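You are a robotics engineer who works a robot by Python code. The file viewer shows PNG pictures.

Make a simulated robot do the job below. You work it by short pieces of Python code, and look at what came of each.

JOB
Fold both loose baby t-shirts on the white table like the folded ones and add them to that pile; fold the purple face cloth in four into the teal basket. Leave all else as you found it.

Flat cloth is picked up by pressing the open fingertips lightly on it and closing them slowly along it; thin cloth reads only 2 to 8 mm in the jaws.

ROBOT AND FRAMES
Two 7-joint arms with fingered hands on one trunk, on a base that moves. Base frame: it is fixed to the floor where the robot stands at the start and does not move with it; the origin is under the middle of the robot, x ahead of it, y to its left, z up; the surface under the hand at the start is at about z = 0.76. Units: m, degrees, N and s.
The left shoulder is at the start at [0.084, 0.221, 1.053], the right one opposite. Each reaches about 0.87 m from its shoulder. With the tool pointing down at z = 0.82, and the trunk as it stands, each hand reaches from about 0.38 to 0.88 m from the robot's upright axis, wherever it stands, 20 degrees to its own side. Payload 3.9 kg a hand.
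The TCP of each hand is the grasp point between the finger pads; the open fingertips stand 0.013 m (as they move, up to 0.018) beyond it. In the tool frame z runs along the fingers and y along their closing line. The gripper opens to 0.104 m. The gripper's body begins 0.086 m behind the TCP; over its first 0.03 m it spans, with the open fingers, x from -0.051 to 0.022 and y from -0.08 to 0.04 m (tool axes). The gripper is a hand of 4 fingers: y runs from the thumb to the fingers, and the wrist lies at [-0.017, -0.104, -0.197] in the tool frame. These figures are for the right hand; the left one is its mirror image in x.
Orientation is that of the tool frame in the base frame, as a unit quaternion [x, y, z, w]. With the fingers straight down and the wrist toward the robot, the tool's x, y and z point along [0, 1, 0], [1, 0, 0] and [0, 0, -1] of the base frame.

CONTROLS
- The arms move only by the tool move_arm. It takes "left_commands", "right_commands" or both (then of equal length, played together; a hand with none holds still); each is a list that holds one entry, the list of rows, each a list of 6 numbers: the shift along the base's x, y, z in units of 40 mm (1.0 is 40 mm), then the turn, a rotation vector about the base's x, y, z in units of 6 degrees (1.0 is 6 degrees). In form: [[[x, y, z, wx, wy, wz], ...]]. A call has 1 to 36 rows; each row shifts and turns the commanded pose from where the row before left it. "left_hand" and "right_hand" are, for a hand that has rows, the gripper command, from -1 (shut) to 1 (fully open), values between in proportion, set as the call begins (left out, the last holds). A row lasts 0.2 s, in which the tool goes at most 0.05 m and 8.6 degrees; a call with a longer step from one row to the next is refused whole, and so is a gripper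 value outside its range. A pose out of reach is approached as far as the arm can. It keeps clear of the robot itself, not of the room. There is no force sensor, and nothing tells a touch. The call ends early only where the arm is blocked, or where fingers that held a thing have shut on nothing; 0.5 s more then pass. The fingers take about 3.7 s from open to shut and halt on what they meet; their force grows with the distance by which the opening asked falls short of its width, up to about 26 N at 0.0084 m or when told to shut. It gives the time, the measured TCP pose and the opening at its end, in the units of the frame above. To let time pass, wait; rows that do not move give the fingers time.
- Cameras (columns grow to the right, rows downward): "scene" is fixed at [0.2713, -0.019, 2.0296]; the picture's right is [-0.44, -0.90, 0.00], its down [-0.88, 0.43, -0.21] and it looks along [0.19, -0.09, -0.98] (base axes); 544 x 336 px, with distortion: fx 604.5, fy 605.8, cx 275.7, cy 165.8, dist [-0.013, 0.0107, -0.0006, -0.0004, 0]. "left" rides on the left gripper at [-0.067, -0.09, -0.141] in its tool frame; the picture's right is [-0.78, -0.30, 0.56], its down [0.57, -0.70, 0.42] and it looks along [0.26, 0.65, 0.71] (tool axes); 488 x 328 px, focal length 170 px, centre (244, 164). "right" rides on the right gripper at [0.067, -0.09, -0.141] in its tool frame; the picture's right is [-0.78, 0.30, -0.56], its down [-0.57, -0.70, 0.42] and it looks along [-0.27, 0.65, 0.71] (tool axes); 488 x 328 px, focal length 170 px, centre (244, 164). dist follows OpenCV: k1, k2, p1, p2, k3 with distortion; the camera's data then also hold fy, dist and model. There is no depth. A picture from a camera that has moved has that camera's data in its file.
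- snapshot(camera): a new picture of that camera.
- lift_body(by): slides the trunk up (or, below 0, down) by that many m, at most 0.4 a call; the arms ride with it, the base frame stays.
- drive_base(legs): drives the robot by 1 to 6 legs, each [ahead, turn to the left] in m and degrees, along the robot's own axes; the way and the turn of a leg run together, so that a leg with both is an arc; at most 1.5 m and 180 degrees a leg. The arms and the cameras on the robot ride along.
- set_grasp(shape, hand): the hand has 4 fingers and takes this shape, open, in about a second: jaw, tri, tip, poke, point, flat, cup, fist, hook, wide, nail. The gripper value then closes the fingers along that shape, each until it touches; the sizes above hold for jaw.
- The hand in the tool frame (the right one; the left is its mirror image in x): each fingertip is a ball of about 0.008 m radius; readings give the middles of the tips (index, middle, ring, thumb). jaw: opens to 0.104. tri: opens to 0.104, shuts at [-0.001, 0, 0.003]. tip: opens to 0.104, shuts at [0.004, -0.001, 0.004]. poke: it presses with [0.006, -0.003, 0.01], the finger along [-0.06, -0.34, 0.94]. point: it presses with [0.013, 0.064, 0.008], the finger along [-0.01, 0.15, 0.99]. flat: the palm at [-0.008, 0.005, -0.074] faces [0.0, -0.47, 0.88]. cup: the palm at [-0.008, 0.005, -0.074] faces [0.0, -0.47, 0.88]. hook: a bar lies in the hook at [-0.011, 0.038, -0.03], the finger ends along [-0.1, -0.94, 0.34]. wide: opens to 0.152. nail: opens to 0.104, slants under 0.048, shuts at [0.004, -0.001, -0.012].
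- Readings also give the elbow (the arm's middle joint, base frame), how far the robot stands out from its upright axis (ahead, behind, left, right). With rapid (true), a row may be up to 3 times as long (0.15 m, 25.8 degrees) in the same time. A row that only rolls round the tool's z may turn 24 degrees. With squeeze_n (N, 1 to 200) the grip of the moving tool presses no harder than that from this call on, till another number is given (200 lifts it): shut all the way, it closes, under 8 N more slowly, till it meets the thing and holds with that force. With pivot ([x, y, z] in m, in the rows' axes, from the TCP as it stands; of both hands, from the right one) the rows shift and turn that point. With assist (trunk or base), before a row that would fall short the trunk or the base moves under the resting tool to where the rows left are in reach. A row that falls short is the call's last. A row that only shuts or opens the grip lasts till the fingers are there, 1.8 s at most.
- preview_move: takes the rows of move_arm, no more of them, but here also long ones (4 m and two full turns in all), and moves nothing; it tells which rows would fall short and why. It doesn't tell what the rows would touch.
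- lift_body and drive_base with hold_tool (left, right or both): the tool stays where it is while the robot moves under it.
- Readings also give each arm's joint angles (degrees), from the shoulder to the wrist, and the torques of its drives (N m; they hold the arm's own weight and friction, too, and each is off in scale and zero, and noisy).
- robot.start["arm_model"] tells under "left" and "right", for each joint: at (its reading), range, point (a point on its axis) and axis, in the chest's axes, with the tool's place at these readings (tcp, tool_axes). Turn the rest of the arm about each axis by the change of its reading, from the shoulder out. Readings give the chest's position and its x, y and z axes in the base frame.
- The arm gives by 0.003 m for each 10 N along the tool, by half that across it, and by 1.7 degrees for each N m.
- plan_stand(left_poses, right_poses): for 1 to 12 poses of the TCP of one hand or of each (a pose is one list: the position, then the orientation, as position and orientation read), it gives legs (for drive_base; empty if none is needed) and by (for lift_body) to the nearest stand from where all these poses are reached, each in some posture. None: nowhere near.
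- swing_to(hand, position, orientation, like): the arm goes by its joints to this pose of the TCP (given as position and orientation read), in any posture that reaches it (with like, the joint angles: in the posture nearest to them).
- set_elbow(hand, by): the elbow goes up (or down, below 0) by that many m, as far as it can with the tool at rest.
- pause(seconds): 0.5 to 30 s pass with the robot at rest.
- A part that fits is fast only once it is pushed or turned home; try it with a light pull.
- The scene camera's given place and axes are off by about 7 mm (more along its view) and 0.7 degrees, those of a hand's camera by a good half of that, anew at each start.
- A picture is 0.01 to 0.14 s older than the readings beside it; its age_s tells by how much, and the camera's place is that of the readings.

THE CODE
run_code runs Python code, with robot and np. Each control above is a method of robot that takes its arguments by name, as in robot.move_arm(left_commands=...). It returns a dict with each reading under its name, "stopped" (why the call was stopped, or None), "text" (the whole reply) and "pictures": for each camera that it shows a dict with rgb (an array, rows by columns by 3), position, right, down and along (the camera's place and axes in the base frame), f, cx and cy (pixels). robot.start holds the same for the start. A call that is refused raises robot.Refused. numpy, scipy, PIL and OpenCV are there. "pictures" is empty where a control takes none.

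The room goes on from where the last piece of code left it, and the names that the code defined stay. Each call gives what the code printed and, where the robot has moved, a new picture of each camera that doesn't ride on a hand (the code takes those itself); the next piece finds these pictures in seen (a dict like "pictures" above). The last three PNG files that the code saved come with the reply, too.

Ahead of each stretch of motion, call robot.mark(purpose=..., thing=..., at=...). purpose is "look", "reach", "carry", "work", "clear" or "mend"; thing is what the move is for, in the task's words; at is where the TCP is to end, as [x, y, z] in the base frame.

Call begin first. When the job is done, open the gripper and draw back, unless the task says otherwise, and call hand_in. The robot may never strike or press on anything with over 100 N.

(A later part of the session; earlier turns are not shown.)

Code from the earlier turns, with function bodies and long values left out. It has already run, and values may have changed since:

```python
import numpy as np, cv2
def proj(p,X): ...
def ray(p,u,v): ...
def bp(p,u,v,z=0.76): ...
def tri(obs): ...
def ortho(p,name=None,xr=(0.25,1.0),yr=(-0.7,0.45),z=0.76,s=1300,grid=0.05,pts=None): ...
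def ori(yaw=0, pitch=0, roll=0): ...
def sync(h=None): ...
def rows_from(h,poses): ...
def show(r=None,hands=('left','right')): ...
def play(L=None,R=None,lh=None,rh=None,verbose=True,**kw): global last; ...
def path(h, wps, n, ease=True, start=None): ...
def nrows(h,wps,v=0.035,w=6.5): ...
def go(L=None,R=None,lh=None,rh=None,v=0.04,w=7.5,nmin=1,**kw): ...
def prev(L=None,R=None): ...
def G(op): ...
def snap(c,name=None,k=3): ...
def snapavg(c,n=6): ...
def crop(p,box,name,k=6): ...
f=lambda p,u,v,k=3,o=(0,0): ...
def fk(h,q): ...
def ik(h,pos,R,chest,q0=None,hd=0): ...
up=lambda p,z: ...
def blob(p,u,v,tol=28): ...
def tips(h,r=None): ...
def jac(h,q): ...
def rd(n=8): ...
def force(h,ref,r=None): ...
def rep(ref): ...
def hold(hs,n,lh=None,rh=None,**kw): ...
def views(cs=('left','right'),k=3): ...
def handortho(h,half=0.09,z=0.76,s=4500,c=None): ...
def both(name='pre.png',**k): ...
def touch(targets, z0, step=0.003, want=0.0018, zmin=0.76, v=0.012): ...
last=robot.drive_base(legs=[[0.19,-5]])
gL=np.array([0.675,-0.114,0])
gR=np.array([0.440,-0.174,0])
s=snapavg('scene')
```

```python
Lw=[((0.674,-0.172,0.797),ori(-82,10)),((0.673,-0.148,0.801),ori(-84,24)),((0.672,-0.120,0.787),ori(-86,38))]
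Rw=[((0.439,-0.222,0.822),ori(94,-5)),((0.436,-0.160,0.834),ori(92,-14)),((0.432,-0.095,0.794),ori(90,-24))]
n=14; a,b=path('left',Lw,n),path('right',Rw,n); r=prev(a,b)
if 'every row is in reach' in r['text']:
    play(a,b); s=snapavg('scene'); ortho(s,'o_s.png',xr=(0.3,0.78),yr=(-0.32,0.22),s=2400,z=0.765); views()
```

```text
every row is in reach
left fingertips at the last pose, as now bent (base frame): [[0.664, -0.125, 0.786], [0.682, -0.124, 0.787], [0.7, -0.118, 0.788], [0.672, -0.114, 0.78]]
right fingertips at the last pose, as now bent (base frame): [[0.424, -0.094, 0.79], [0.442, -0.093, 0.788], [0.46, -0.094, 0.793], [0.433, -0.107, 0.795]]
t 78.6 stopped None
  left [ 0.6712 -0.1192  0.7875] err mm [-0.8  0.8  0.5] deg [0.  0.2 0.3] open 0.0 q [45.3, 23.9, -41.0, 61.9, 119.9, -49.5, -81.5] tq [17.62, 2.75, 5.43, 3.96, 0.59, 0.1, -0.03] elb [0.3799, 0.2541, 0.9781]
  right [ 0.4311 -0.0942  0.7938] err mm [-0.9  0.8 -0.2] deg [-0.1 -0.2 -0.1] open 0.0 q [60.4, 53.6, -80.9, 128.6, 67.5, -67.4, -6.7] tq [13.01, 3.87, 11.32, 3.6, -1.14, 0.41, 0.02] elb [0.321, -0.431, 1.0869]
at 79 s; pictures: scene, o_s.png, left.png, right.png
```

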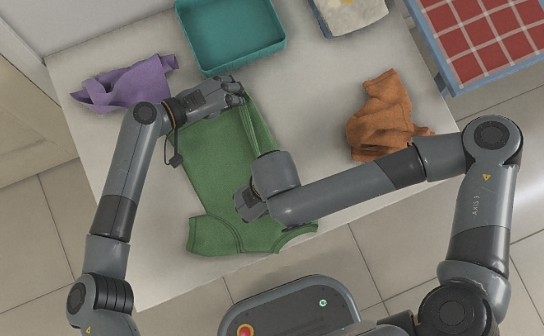

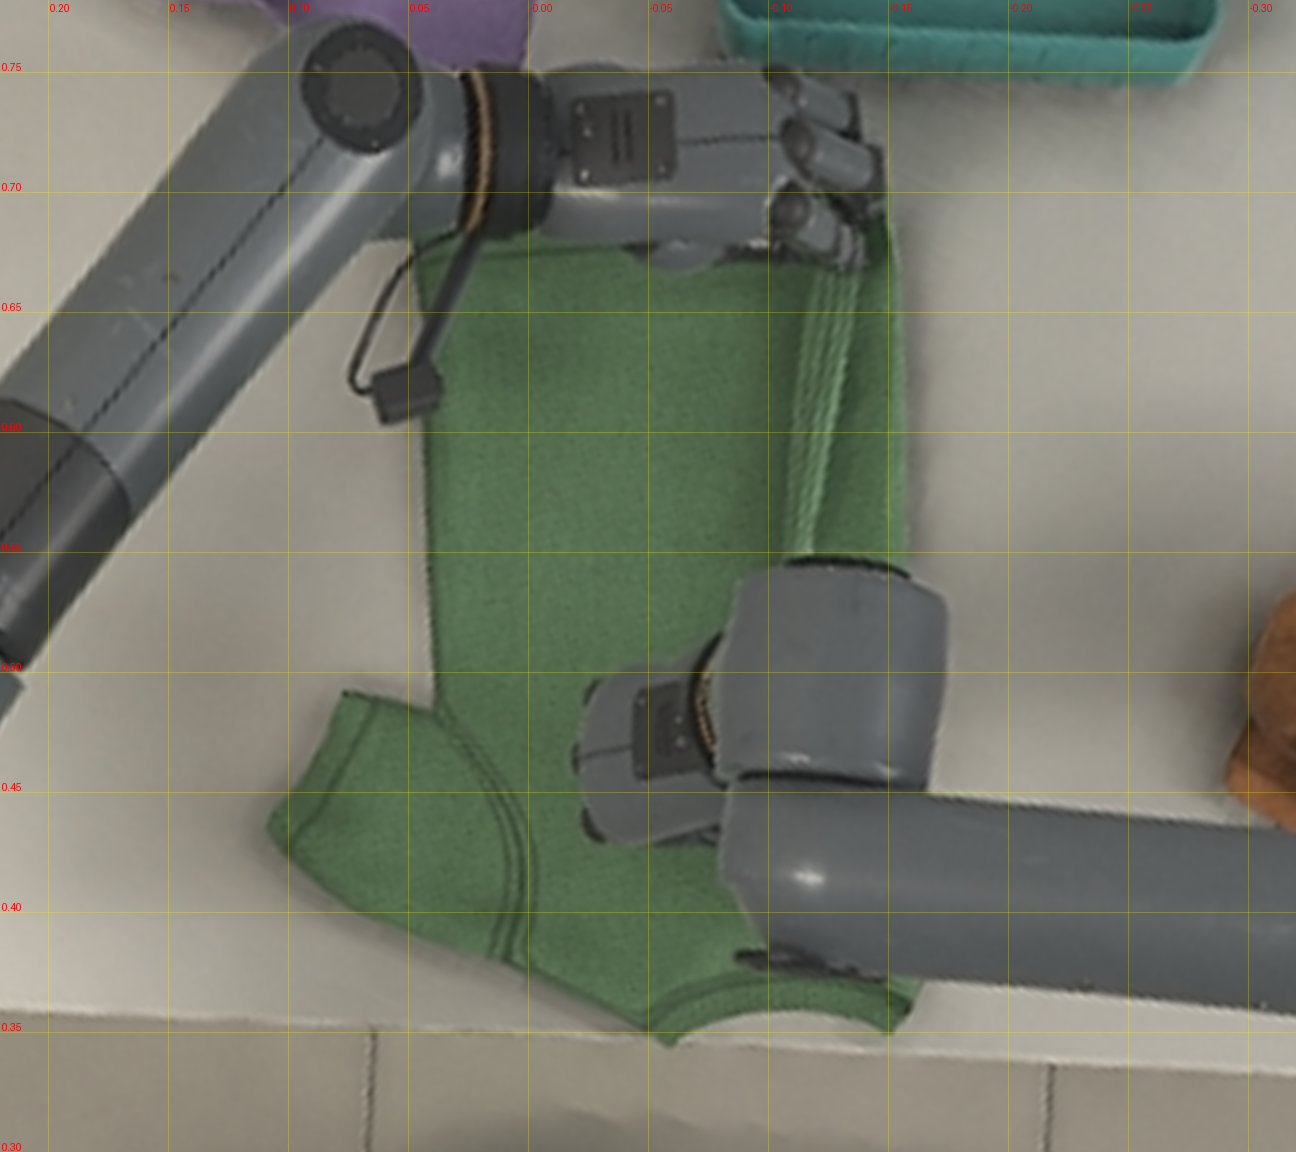

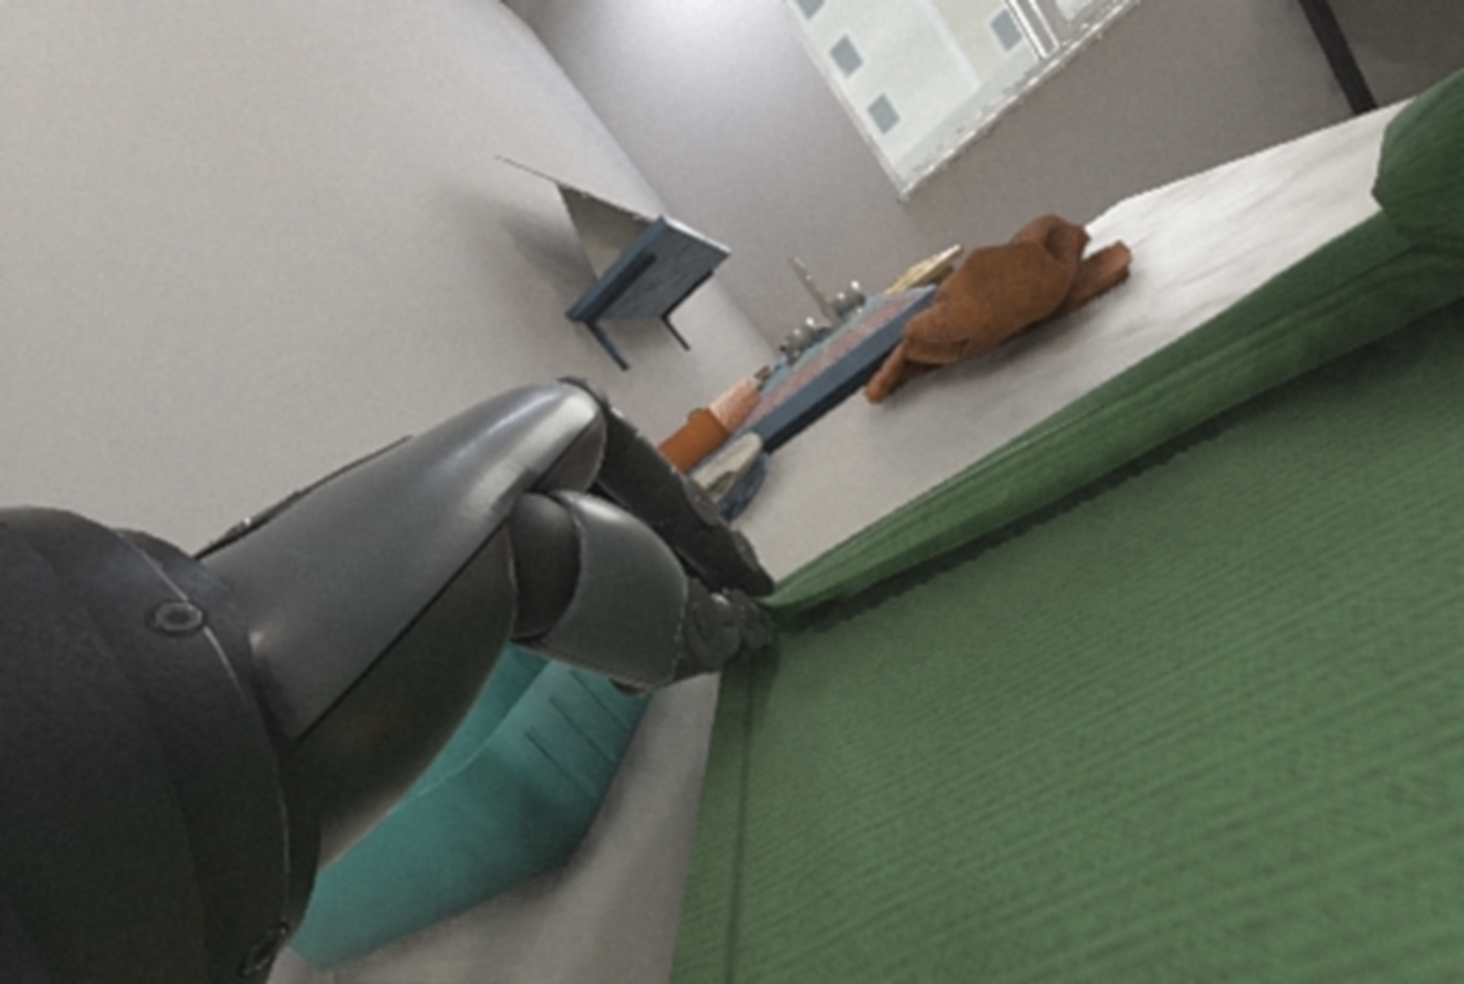

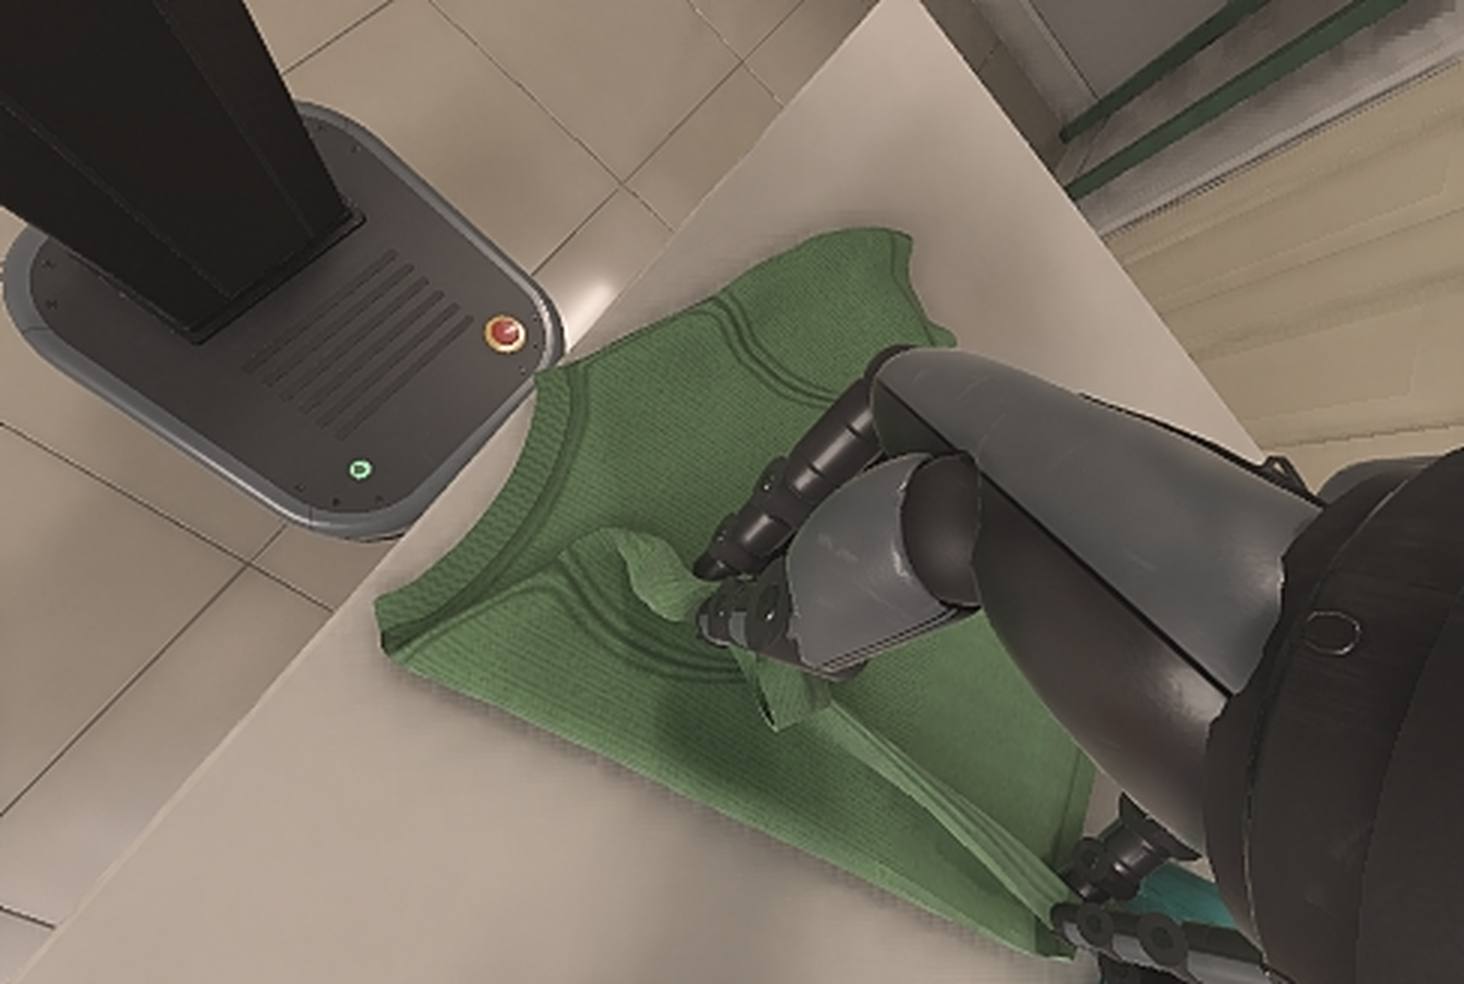

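```python
robot.mark(purpose='clear',thing='green t-shirt',at=[0.62,0.05,0.87])
go(L=[((0.672,-0.121,0.784),ori(-86,38))],R=[((0.432,-0.096,0.787),ori(90,-24))],verbose=False)
hold('lr',1,G(0.024),G(0.03),verbose=False)
go(L=[((0.671,-0.100,0.790),ori(-86,36)),((0.66,-0.04,0.84),ori(-88,20)),((0.60,0.13,0.87),ori(-98,5))],R=[((0.432,-0.065,0.790),ori(90,-20)),((0.44,-0.05,0.83),ori(88,-10)),((0.50,-0.13,0.88),ori(82,0))],v=0.03)
s=snapavg('scene'); ortho(s,'o_s.png',xr=(0.3,0.78),yr=(-0.32,0.22),s=2400,z=0.765); views()
```

```text
t 83.4 stopped None
  left [0.5985 0.1307 0.8704] err mm [-1.5  0.7  0.4] deg [ 0.1 -0.  -0. ] open 0.0238 q [48.4, 69.5, -49.8, 101.3, 116.9, -65.4, -62.4] tq [14.69, 7.59, 8.14, -0.16, -0.01, 0.19, 0.01] elb [0.334, 0.4291, 1.108]
  right [ 0.4992 -0.1302  0.8805] err mm [-0.8 -0.2  0.5] deg [-0.1 -0.2  0.2] open 0.0302 q [54.8, 71.3, -61.1, 126.5, 96.4, -51.3, -27.5] tq [14.28, 5.22, 12.59, 1.36, -0.82, 0.73, 0.04] elb [0.2589, -0.487, 1.127]
at 83 s; pictures: scene, o_s.png, left.png, right.png
```

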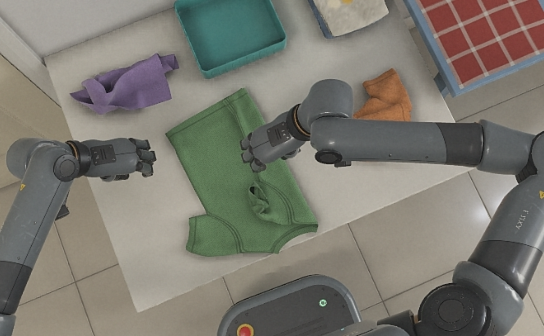

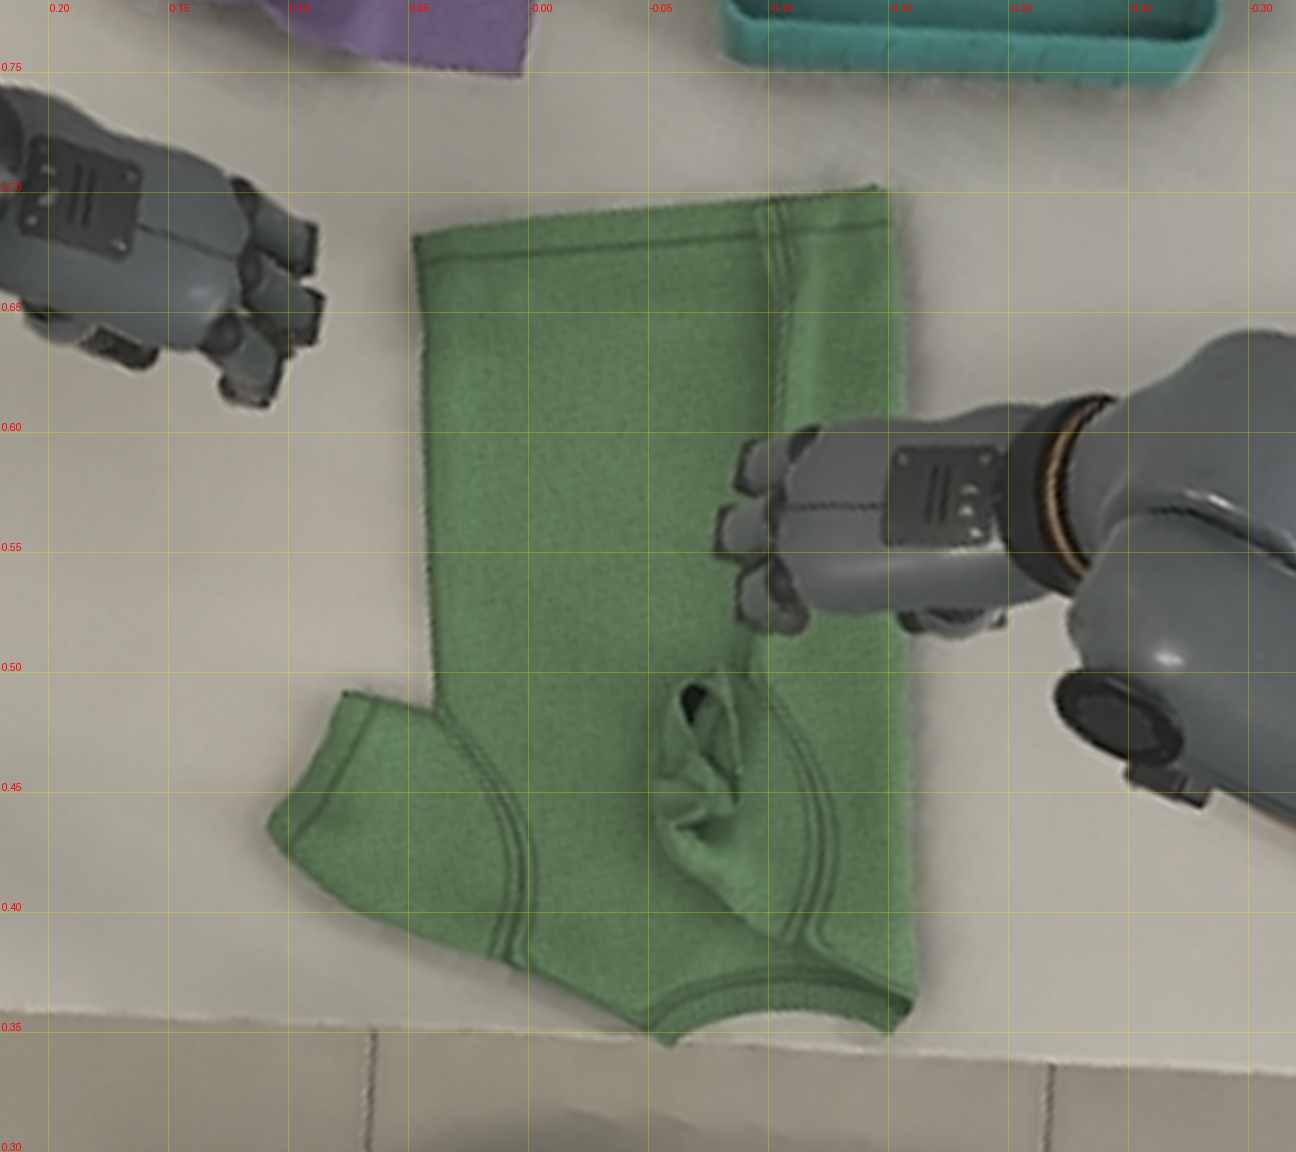

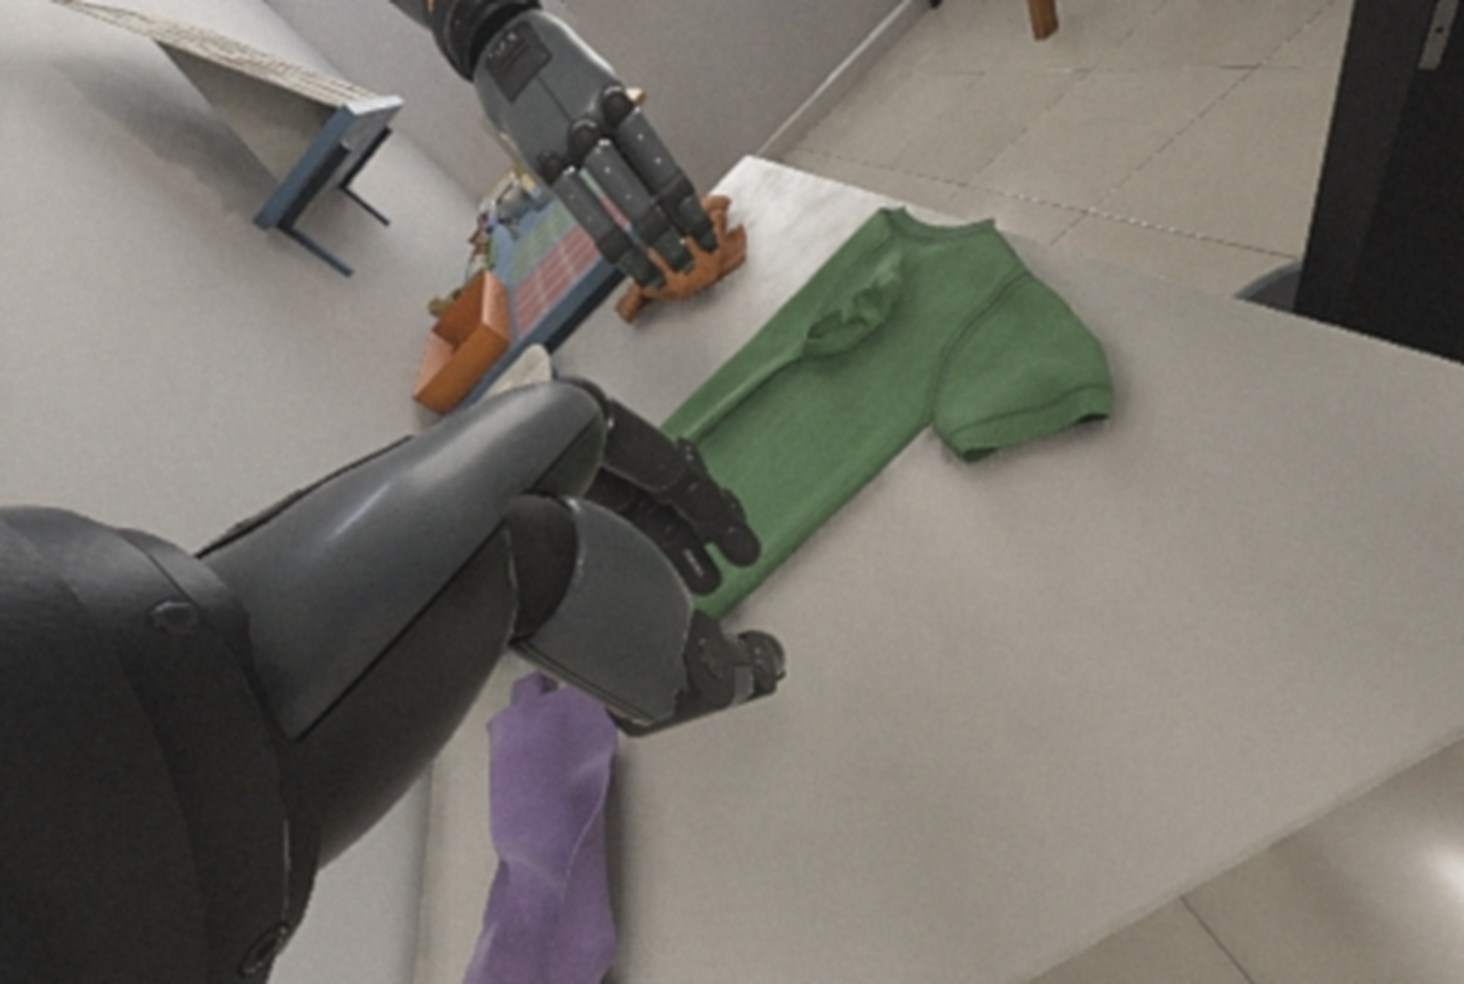

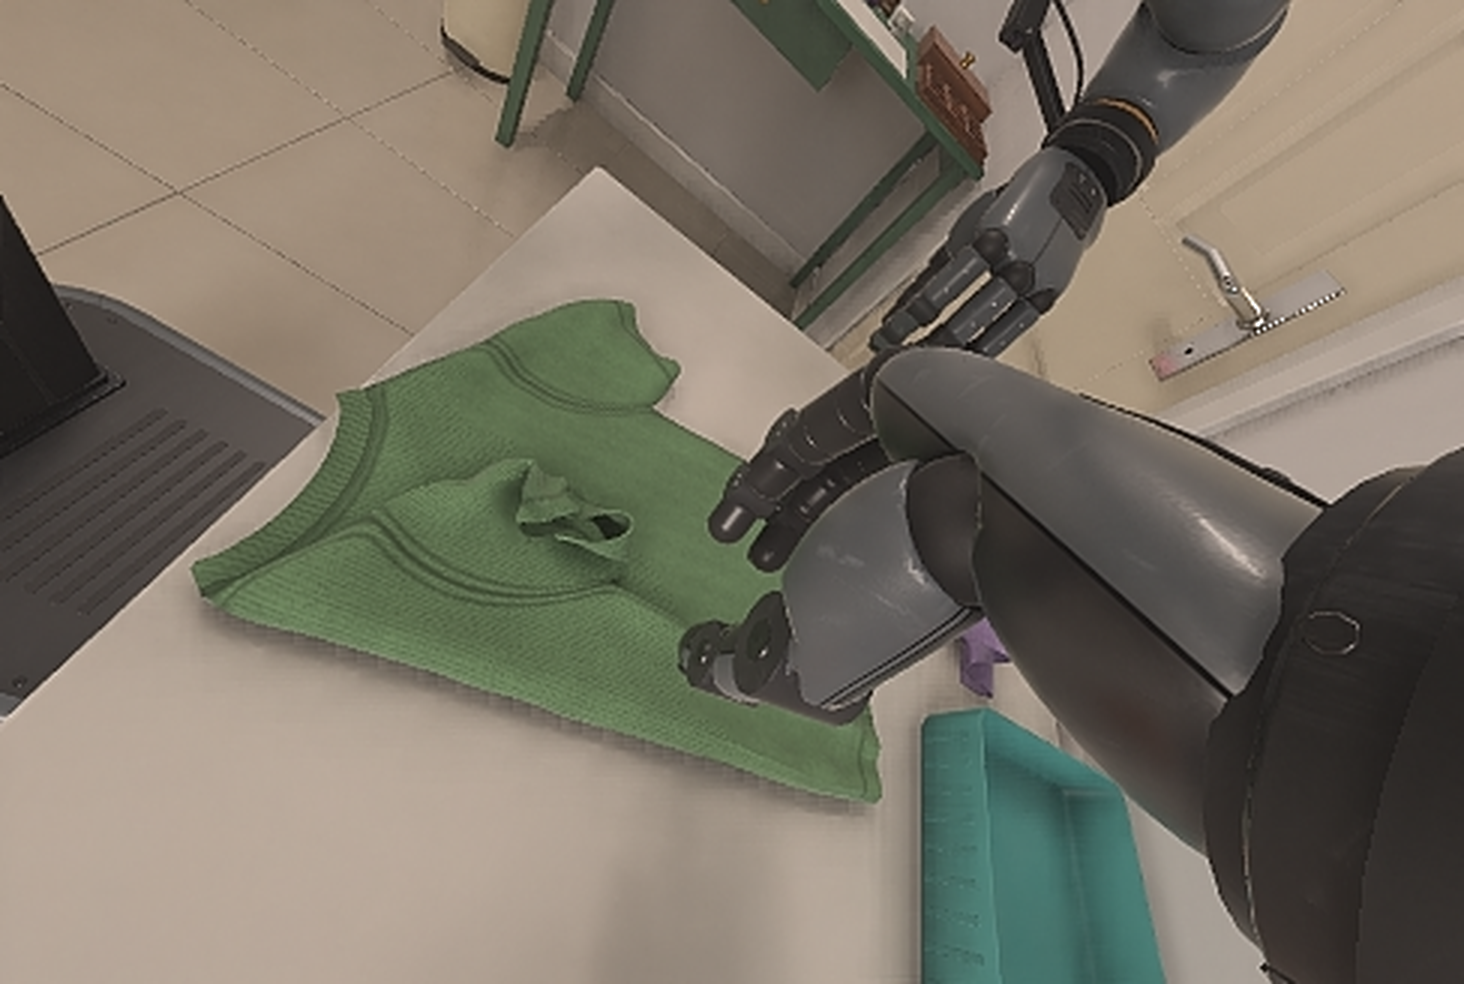

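```python
gL=np.array([0.447,0.083,0]); gR=np.array([0.657,0.034,0])
robot.mark(purpose='reach',thing='green t-shirt (left sleeve and hem corner)',at=list(up(gL,0.772)))
go(L=[((0.49,0.115,0.85),ori(-108)),(up(gL,0.80),ori(-116))],R=[((0.62,-0.06,0.86),ori(84)),(up(gR,0.797),ori(86))],lh=G(0.03),rh=G(0.028))
both()
```

```text
t 85.5 stopped None
  left [0.4462 0.083  0.7996] err mm [-0.8 -0.  -0.4] deg [-0.2  0.1  0.1] open 0.0284 q [40.9, 72.5, -59.0, 127.0, 102.3, -58.2, -60.1] tq [10.42, 7.21, 7.14, 1.45, -0.03, 0.34, -0.1] elb [0.3071, 0.444, 1.0941]
  right [0.6555 0.0344 0.7971] err mm [-1.5  0.4  0.1] deg [-0.3 -0.1 -0.4] open 0.0283 q [67.6, 21.1, -67.5, 66.9, 94.5, -55.3, -42.9] tq [19.47, 3.37, 11.32, 3.16, -0.55, 0.77, 0.04] elb [0.389, -0.2809, 1.0621]
at 85 s; pictures: scene, pre.png
```

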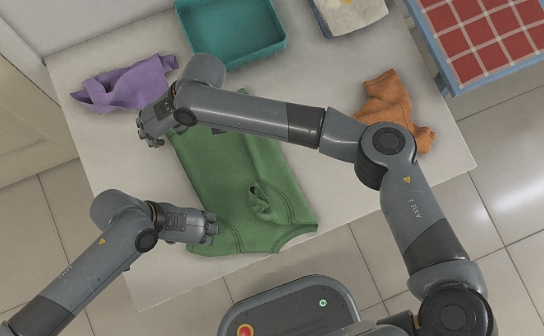

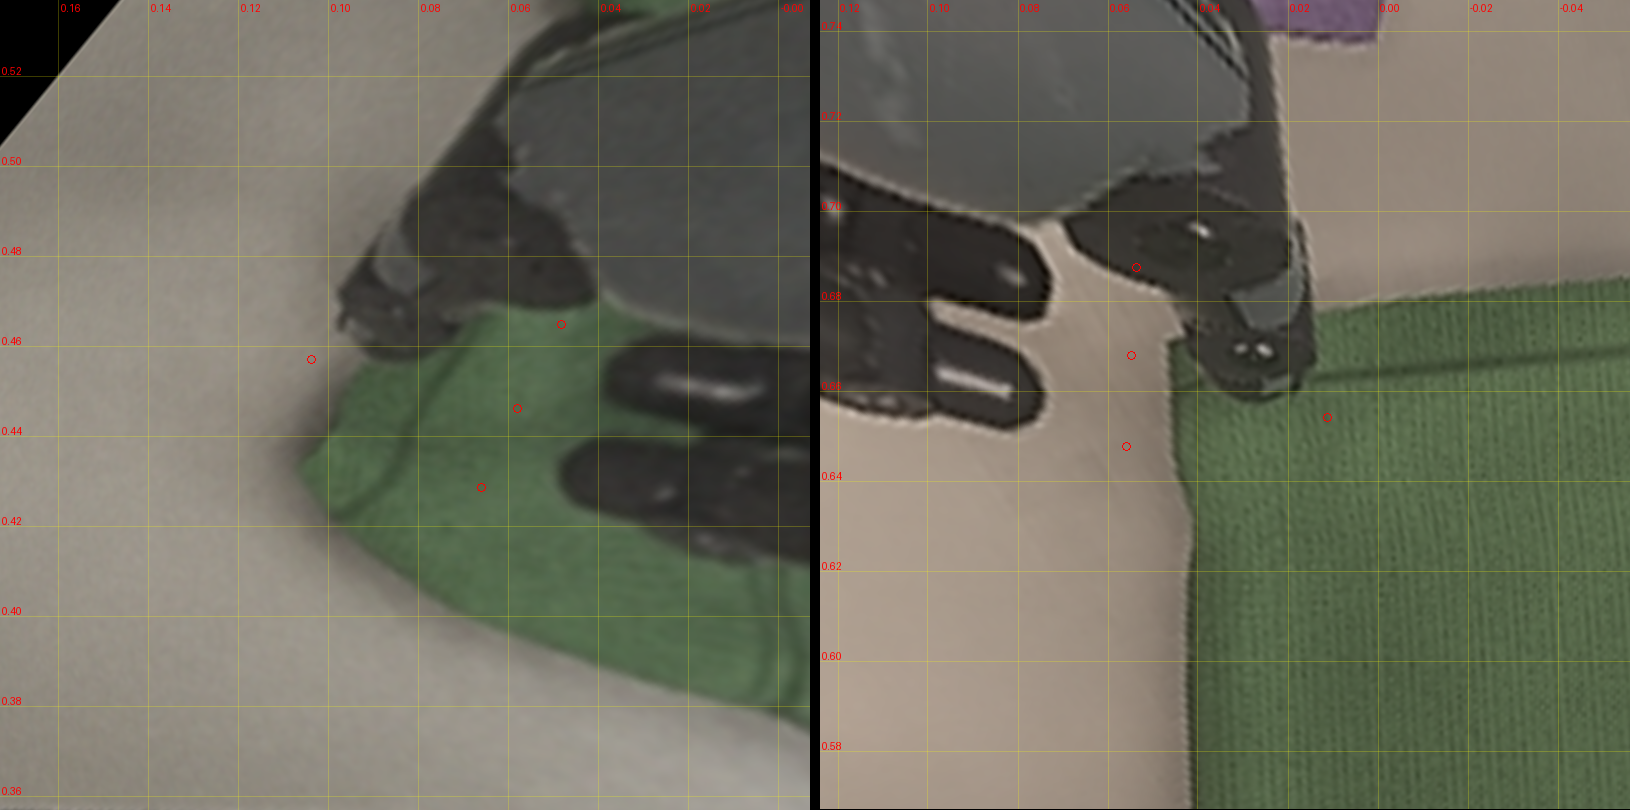

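```python
gL=np.array([0.447,0.083,0]); gR=np.array([0.651,0.031,0])
z=touch({'left':(gL,ori(-116)),'right':(gR,ori(88))},{'left':0.770,'right':0.7685})
hold('lr',1,-1,-1,verbose=False)
robot.mark(purpose='work',thing='green t-shirt (fold the left side in)',at=[0.455,-0.10,0.80])
go(L=[((0.448,0.072,0.808),ori(-112,-3)),((0.449,0.045,0.838),ori(-106,-7))],R=[((0.651,0.026,0.786),ori(89,4)),((0.652,0.015,0.798),ori(90,12))],v=0.014)
s=snapavg('scene'); ortho(s,'o_s.png',xr=(0.3,0.78),yr=(-0.32,0.22),s=2400,z=0.765); views()
```

```text
touch {'left': (0.77, np.float64(2.6)), 'right': (0.7685, np.float64(1.7))}
t 90.7 stopped None
  left [0.4481 0.0452 0.8386] err mm [-0.9  0.2  0.6] deg [-0.1 -0.1  0.2] open 0.0 q [47.8, 69.7, -61.6, 133.9, 88.1, -58.9, -32.7] tq [11.66, 5.57, 6.62, 1.11, -0.55, 0.37, -0.07] elb [0.3299, 0.4289, 1.1009]
  right [0.6513 0.0153 0.7981] err mm [-0.7  0.3  0.1] deg [-0.4 -0.2 -0.3] open 0.0 q [60.9, 25.0, -59.6, 67.7, 104.5, -55.9, -59.4] tq [20.07, 3.02, 11.59, 3.71, 0.15, 0.47, -0.01] elb [0.3732, -0.3088, 1.0399]
at 92 s; pictures: scene, o_s.png, left.png, right.png
```

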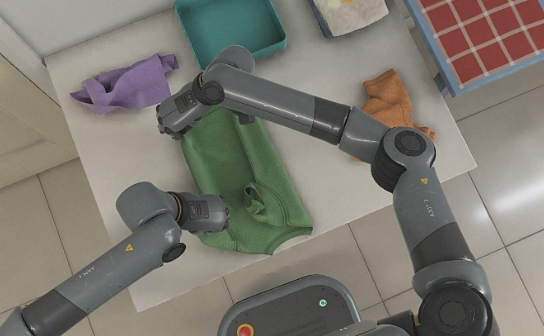

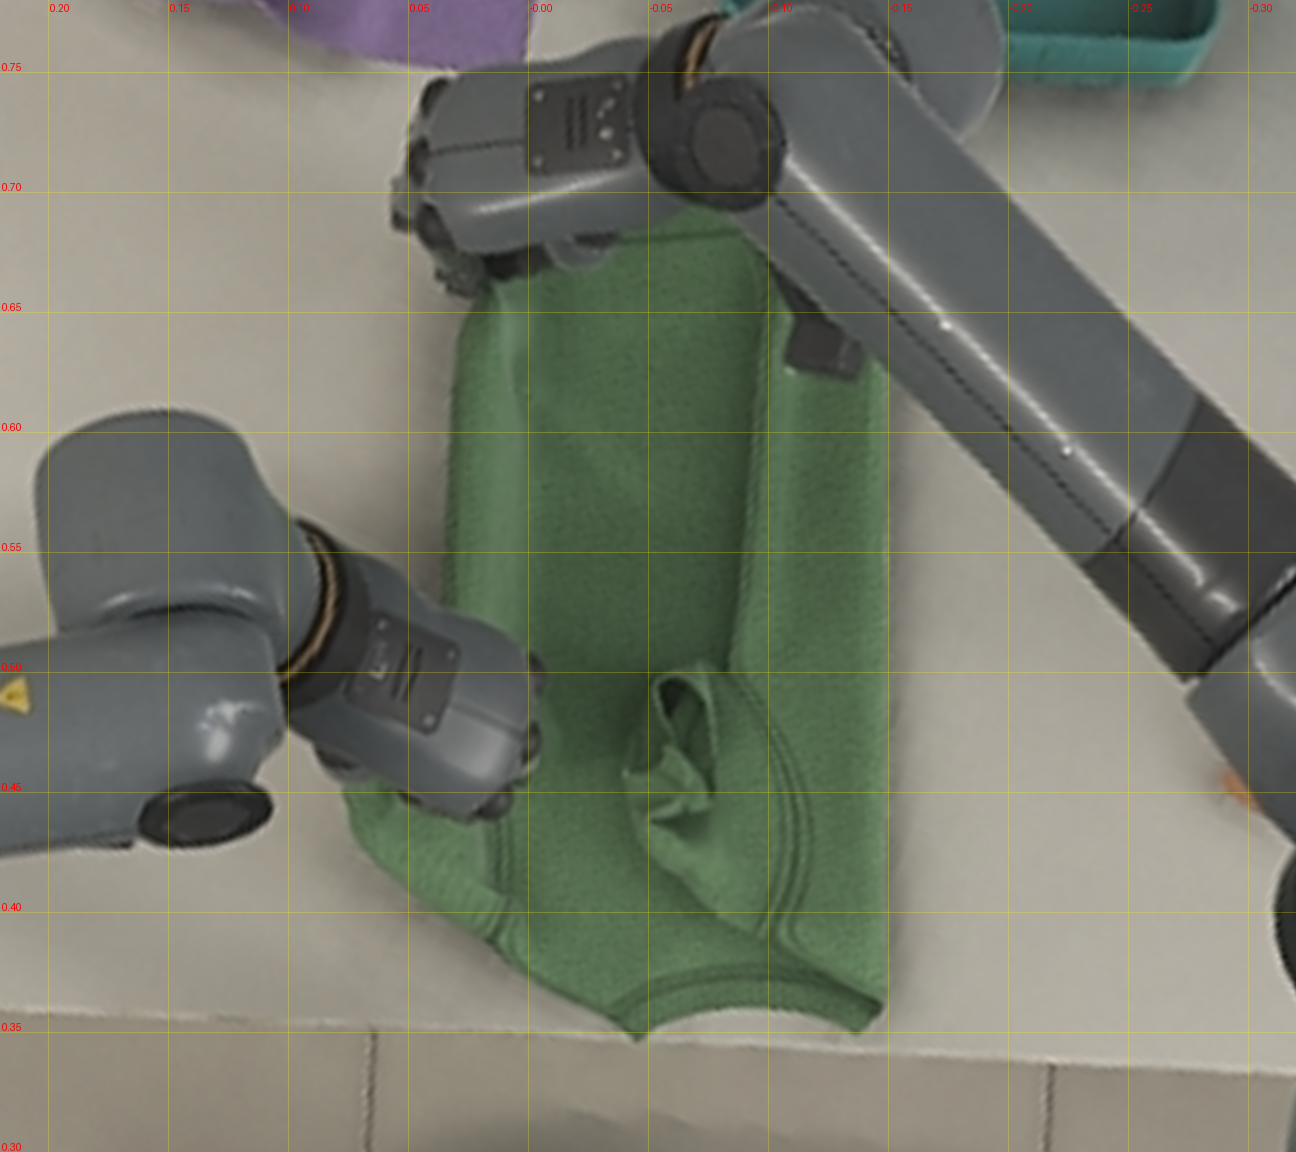

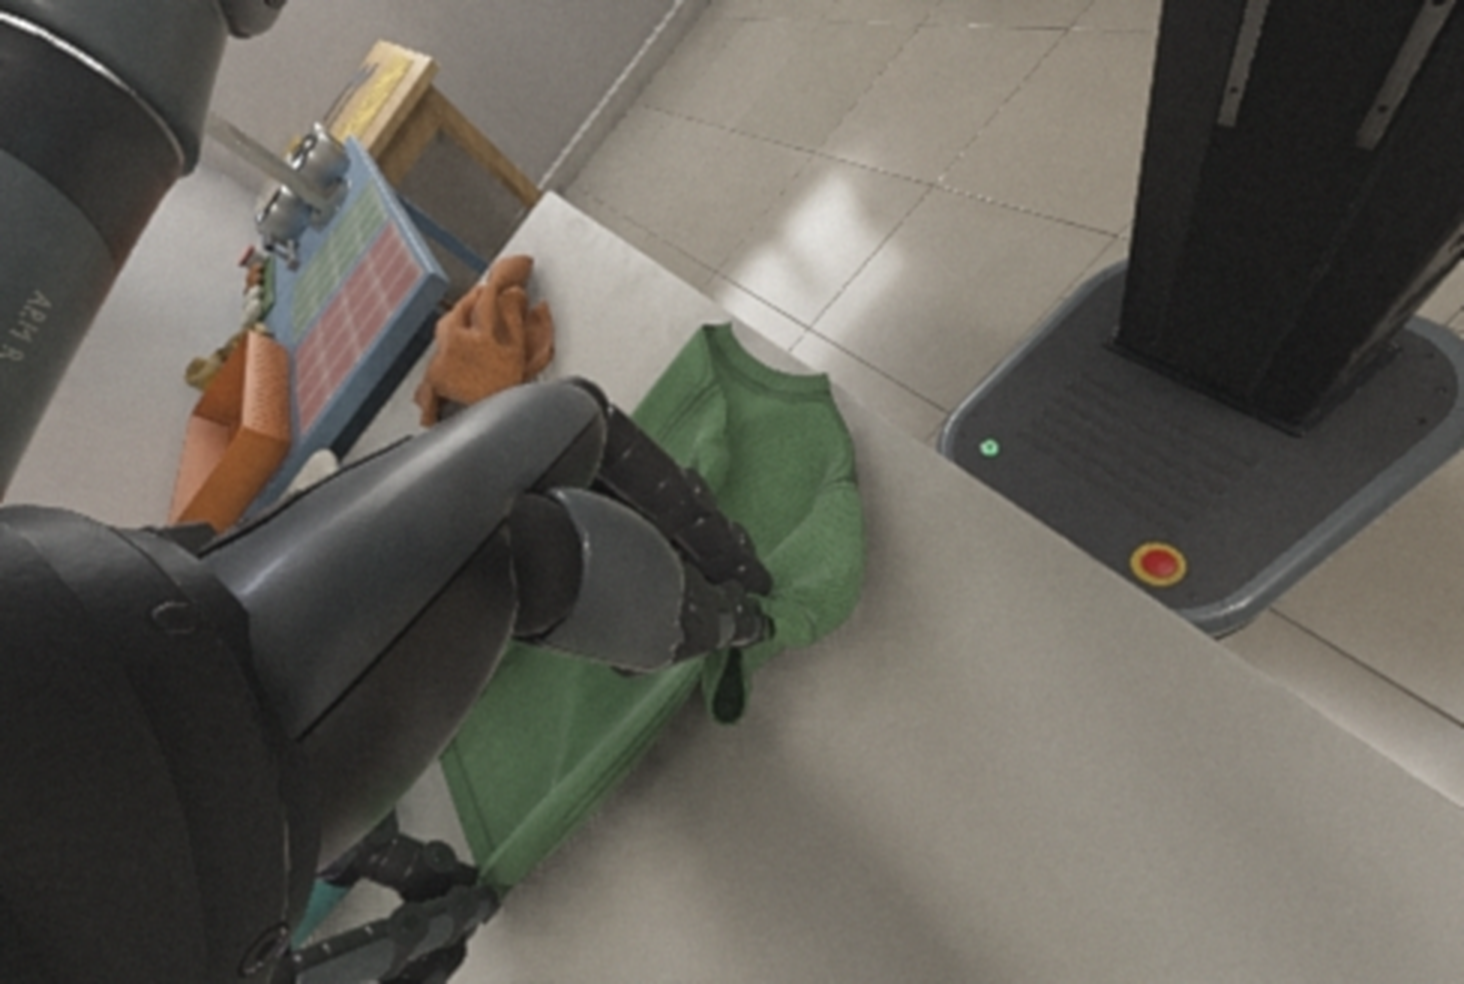

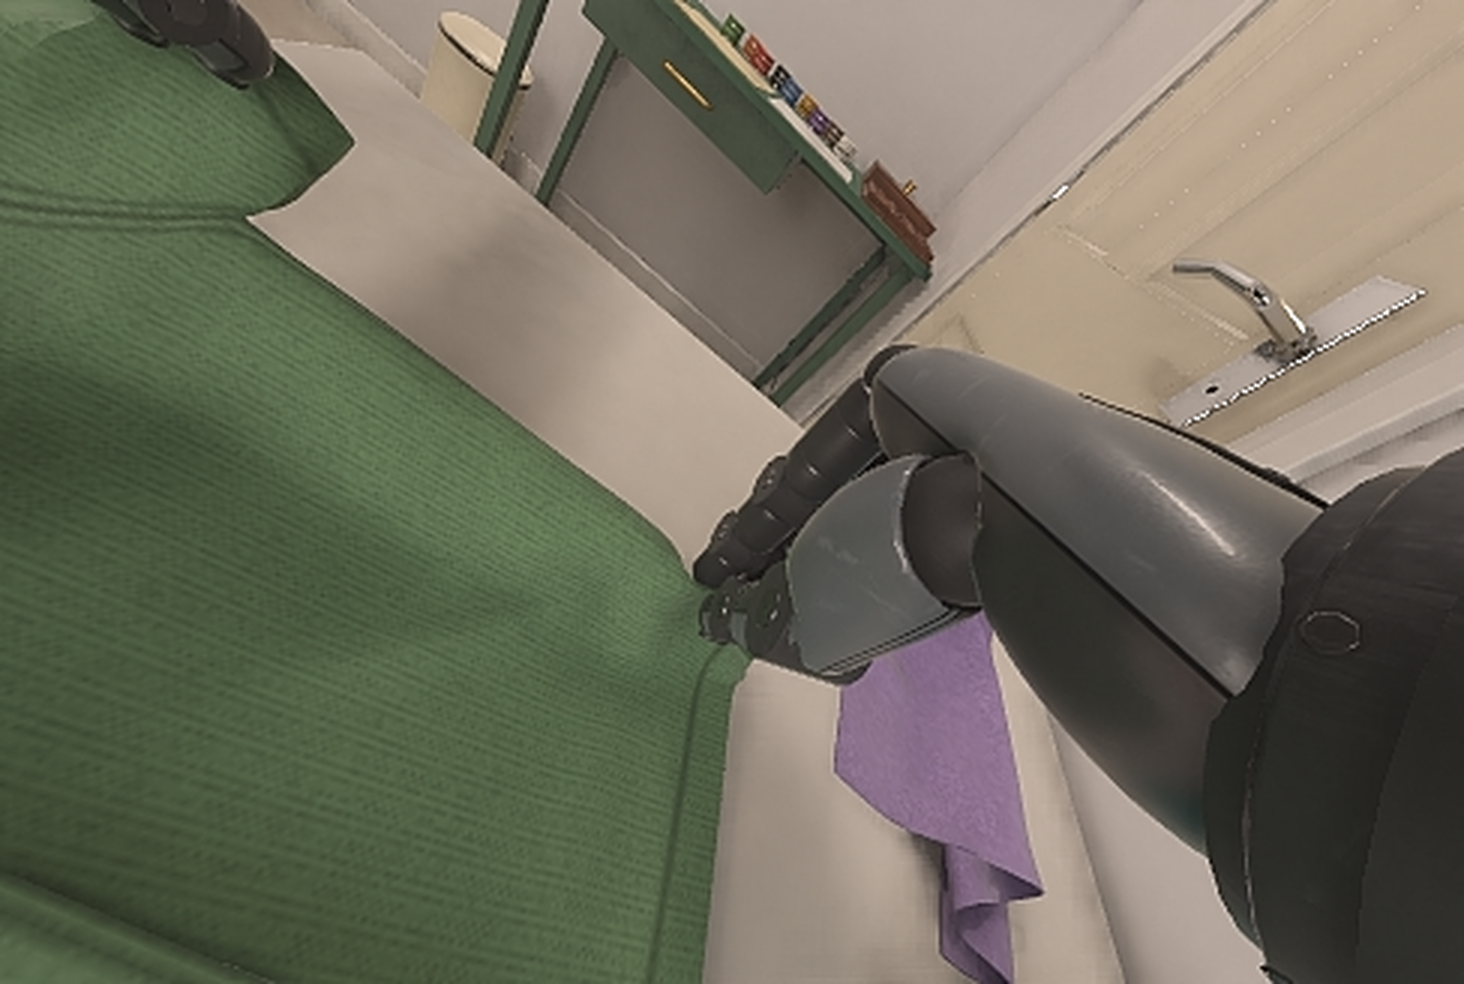

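```python
Lw=[((0.450,-0.015,0.850),ori(-94,-14)),((0.451,-0.085,0.812),ori(-78,-22)),((0.451,-0.097,0.798),ori(-75,-24))]
Rw=[((0.652,-0.008,0.802),ori(90,24)),((0.652,-0.033,0.790),ori(90,36)),((0.652,-0.038,0.784),ori(90,38))]
n=11; a,b=path('left',Lw,n),path('right',Rw,n); r=prev(a,b)
if 'every row is in reach' in r['text']:
    play(a,b); s=snapavg('scene'); ortho(s,'o_s.png',xr=(0.3,0.78),yr=(-0.32,0.22),s=2400,z=0.765); views()
```

```text
every row is in reach
left fingertips at the last pose, as now bent (base frame): [[0.444, -0.102, 0.793], [0.462, -0.099, 0.792], [0.478, -0.09, 0.798], [0.45, -0.09, 0.797]]
right fingertips at the last pose, as now bent (base frame): [[0.644, -0.033, 0.783], [0.662, -0.035, 0.782], [0.68, -0.038, 0.784], [0.653, -0.044, 0.776]]
t 98.7 stopped None
  left [ 0.4504 -0.097   0.7984] err mm [-0.6  0.   0.4] deg [ 0.  -0.5  0. ] open 0.0 q [59.4, 33.0, -76.6, 114.6, 58.4, -76.0, 22.4] tq [12.88, 2.19, 7.5, 2.26, -1.02, 0.35, -0.12] elb [0.4141, 0.271, 1.0401]
  right [ 0.6506 -0.0373  0.7845] err mm [-1.4  0.7  0.5] deg [-0.2 -0.3 -0.3] open 0.0 q [48.7, 22.6, -38.5, 51.5, 122.7, -69.4, -91.1] tq [19.99, 3.9, 7.75, 6.57, 1.17, 0.08, 0.06] elb [0.342, -0.3158, 0.9922]
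at 99 s; pictures: scene, o_s.png, left.png, right.png
```

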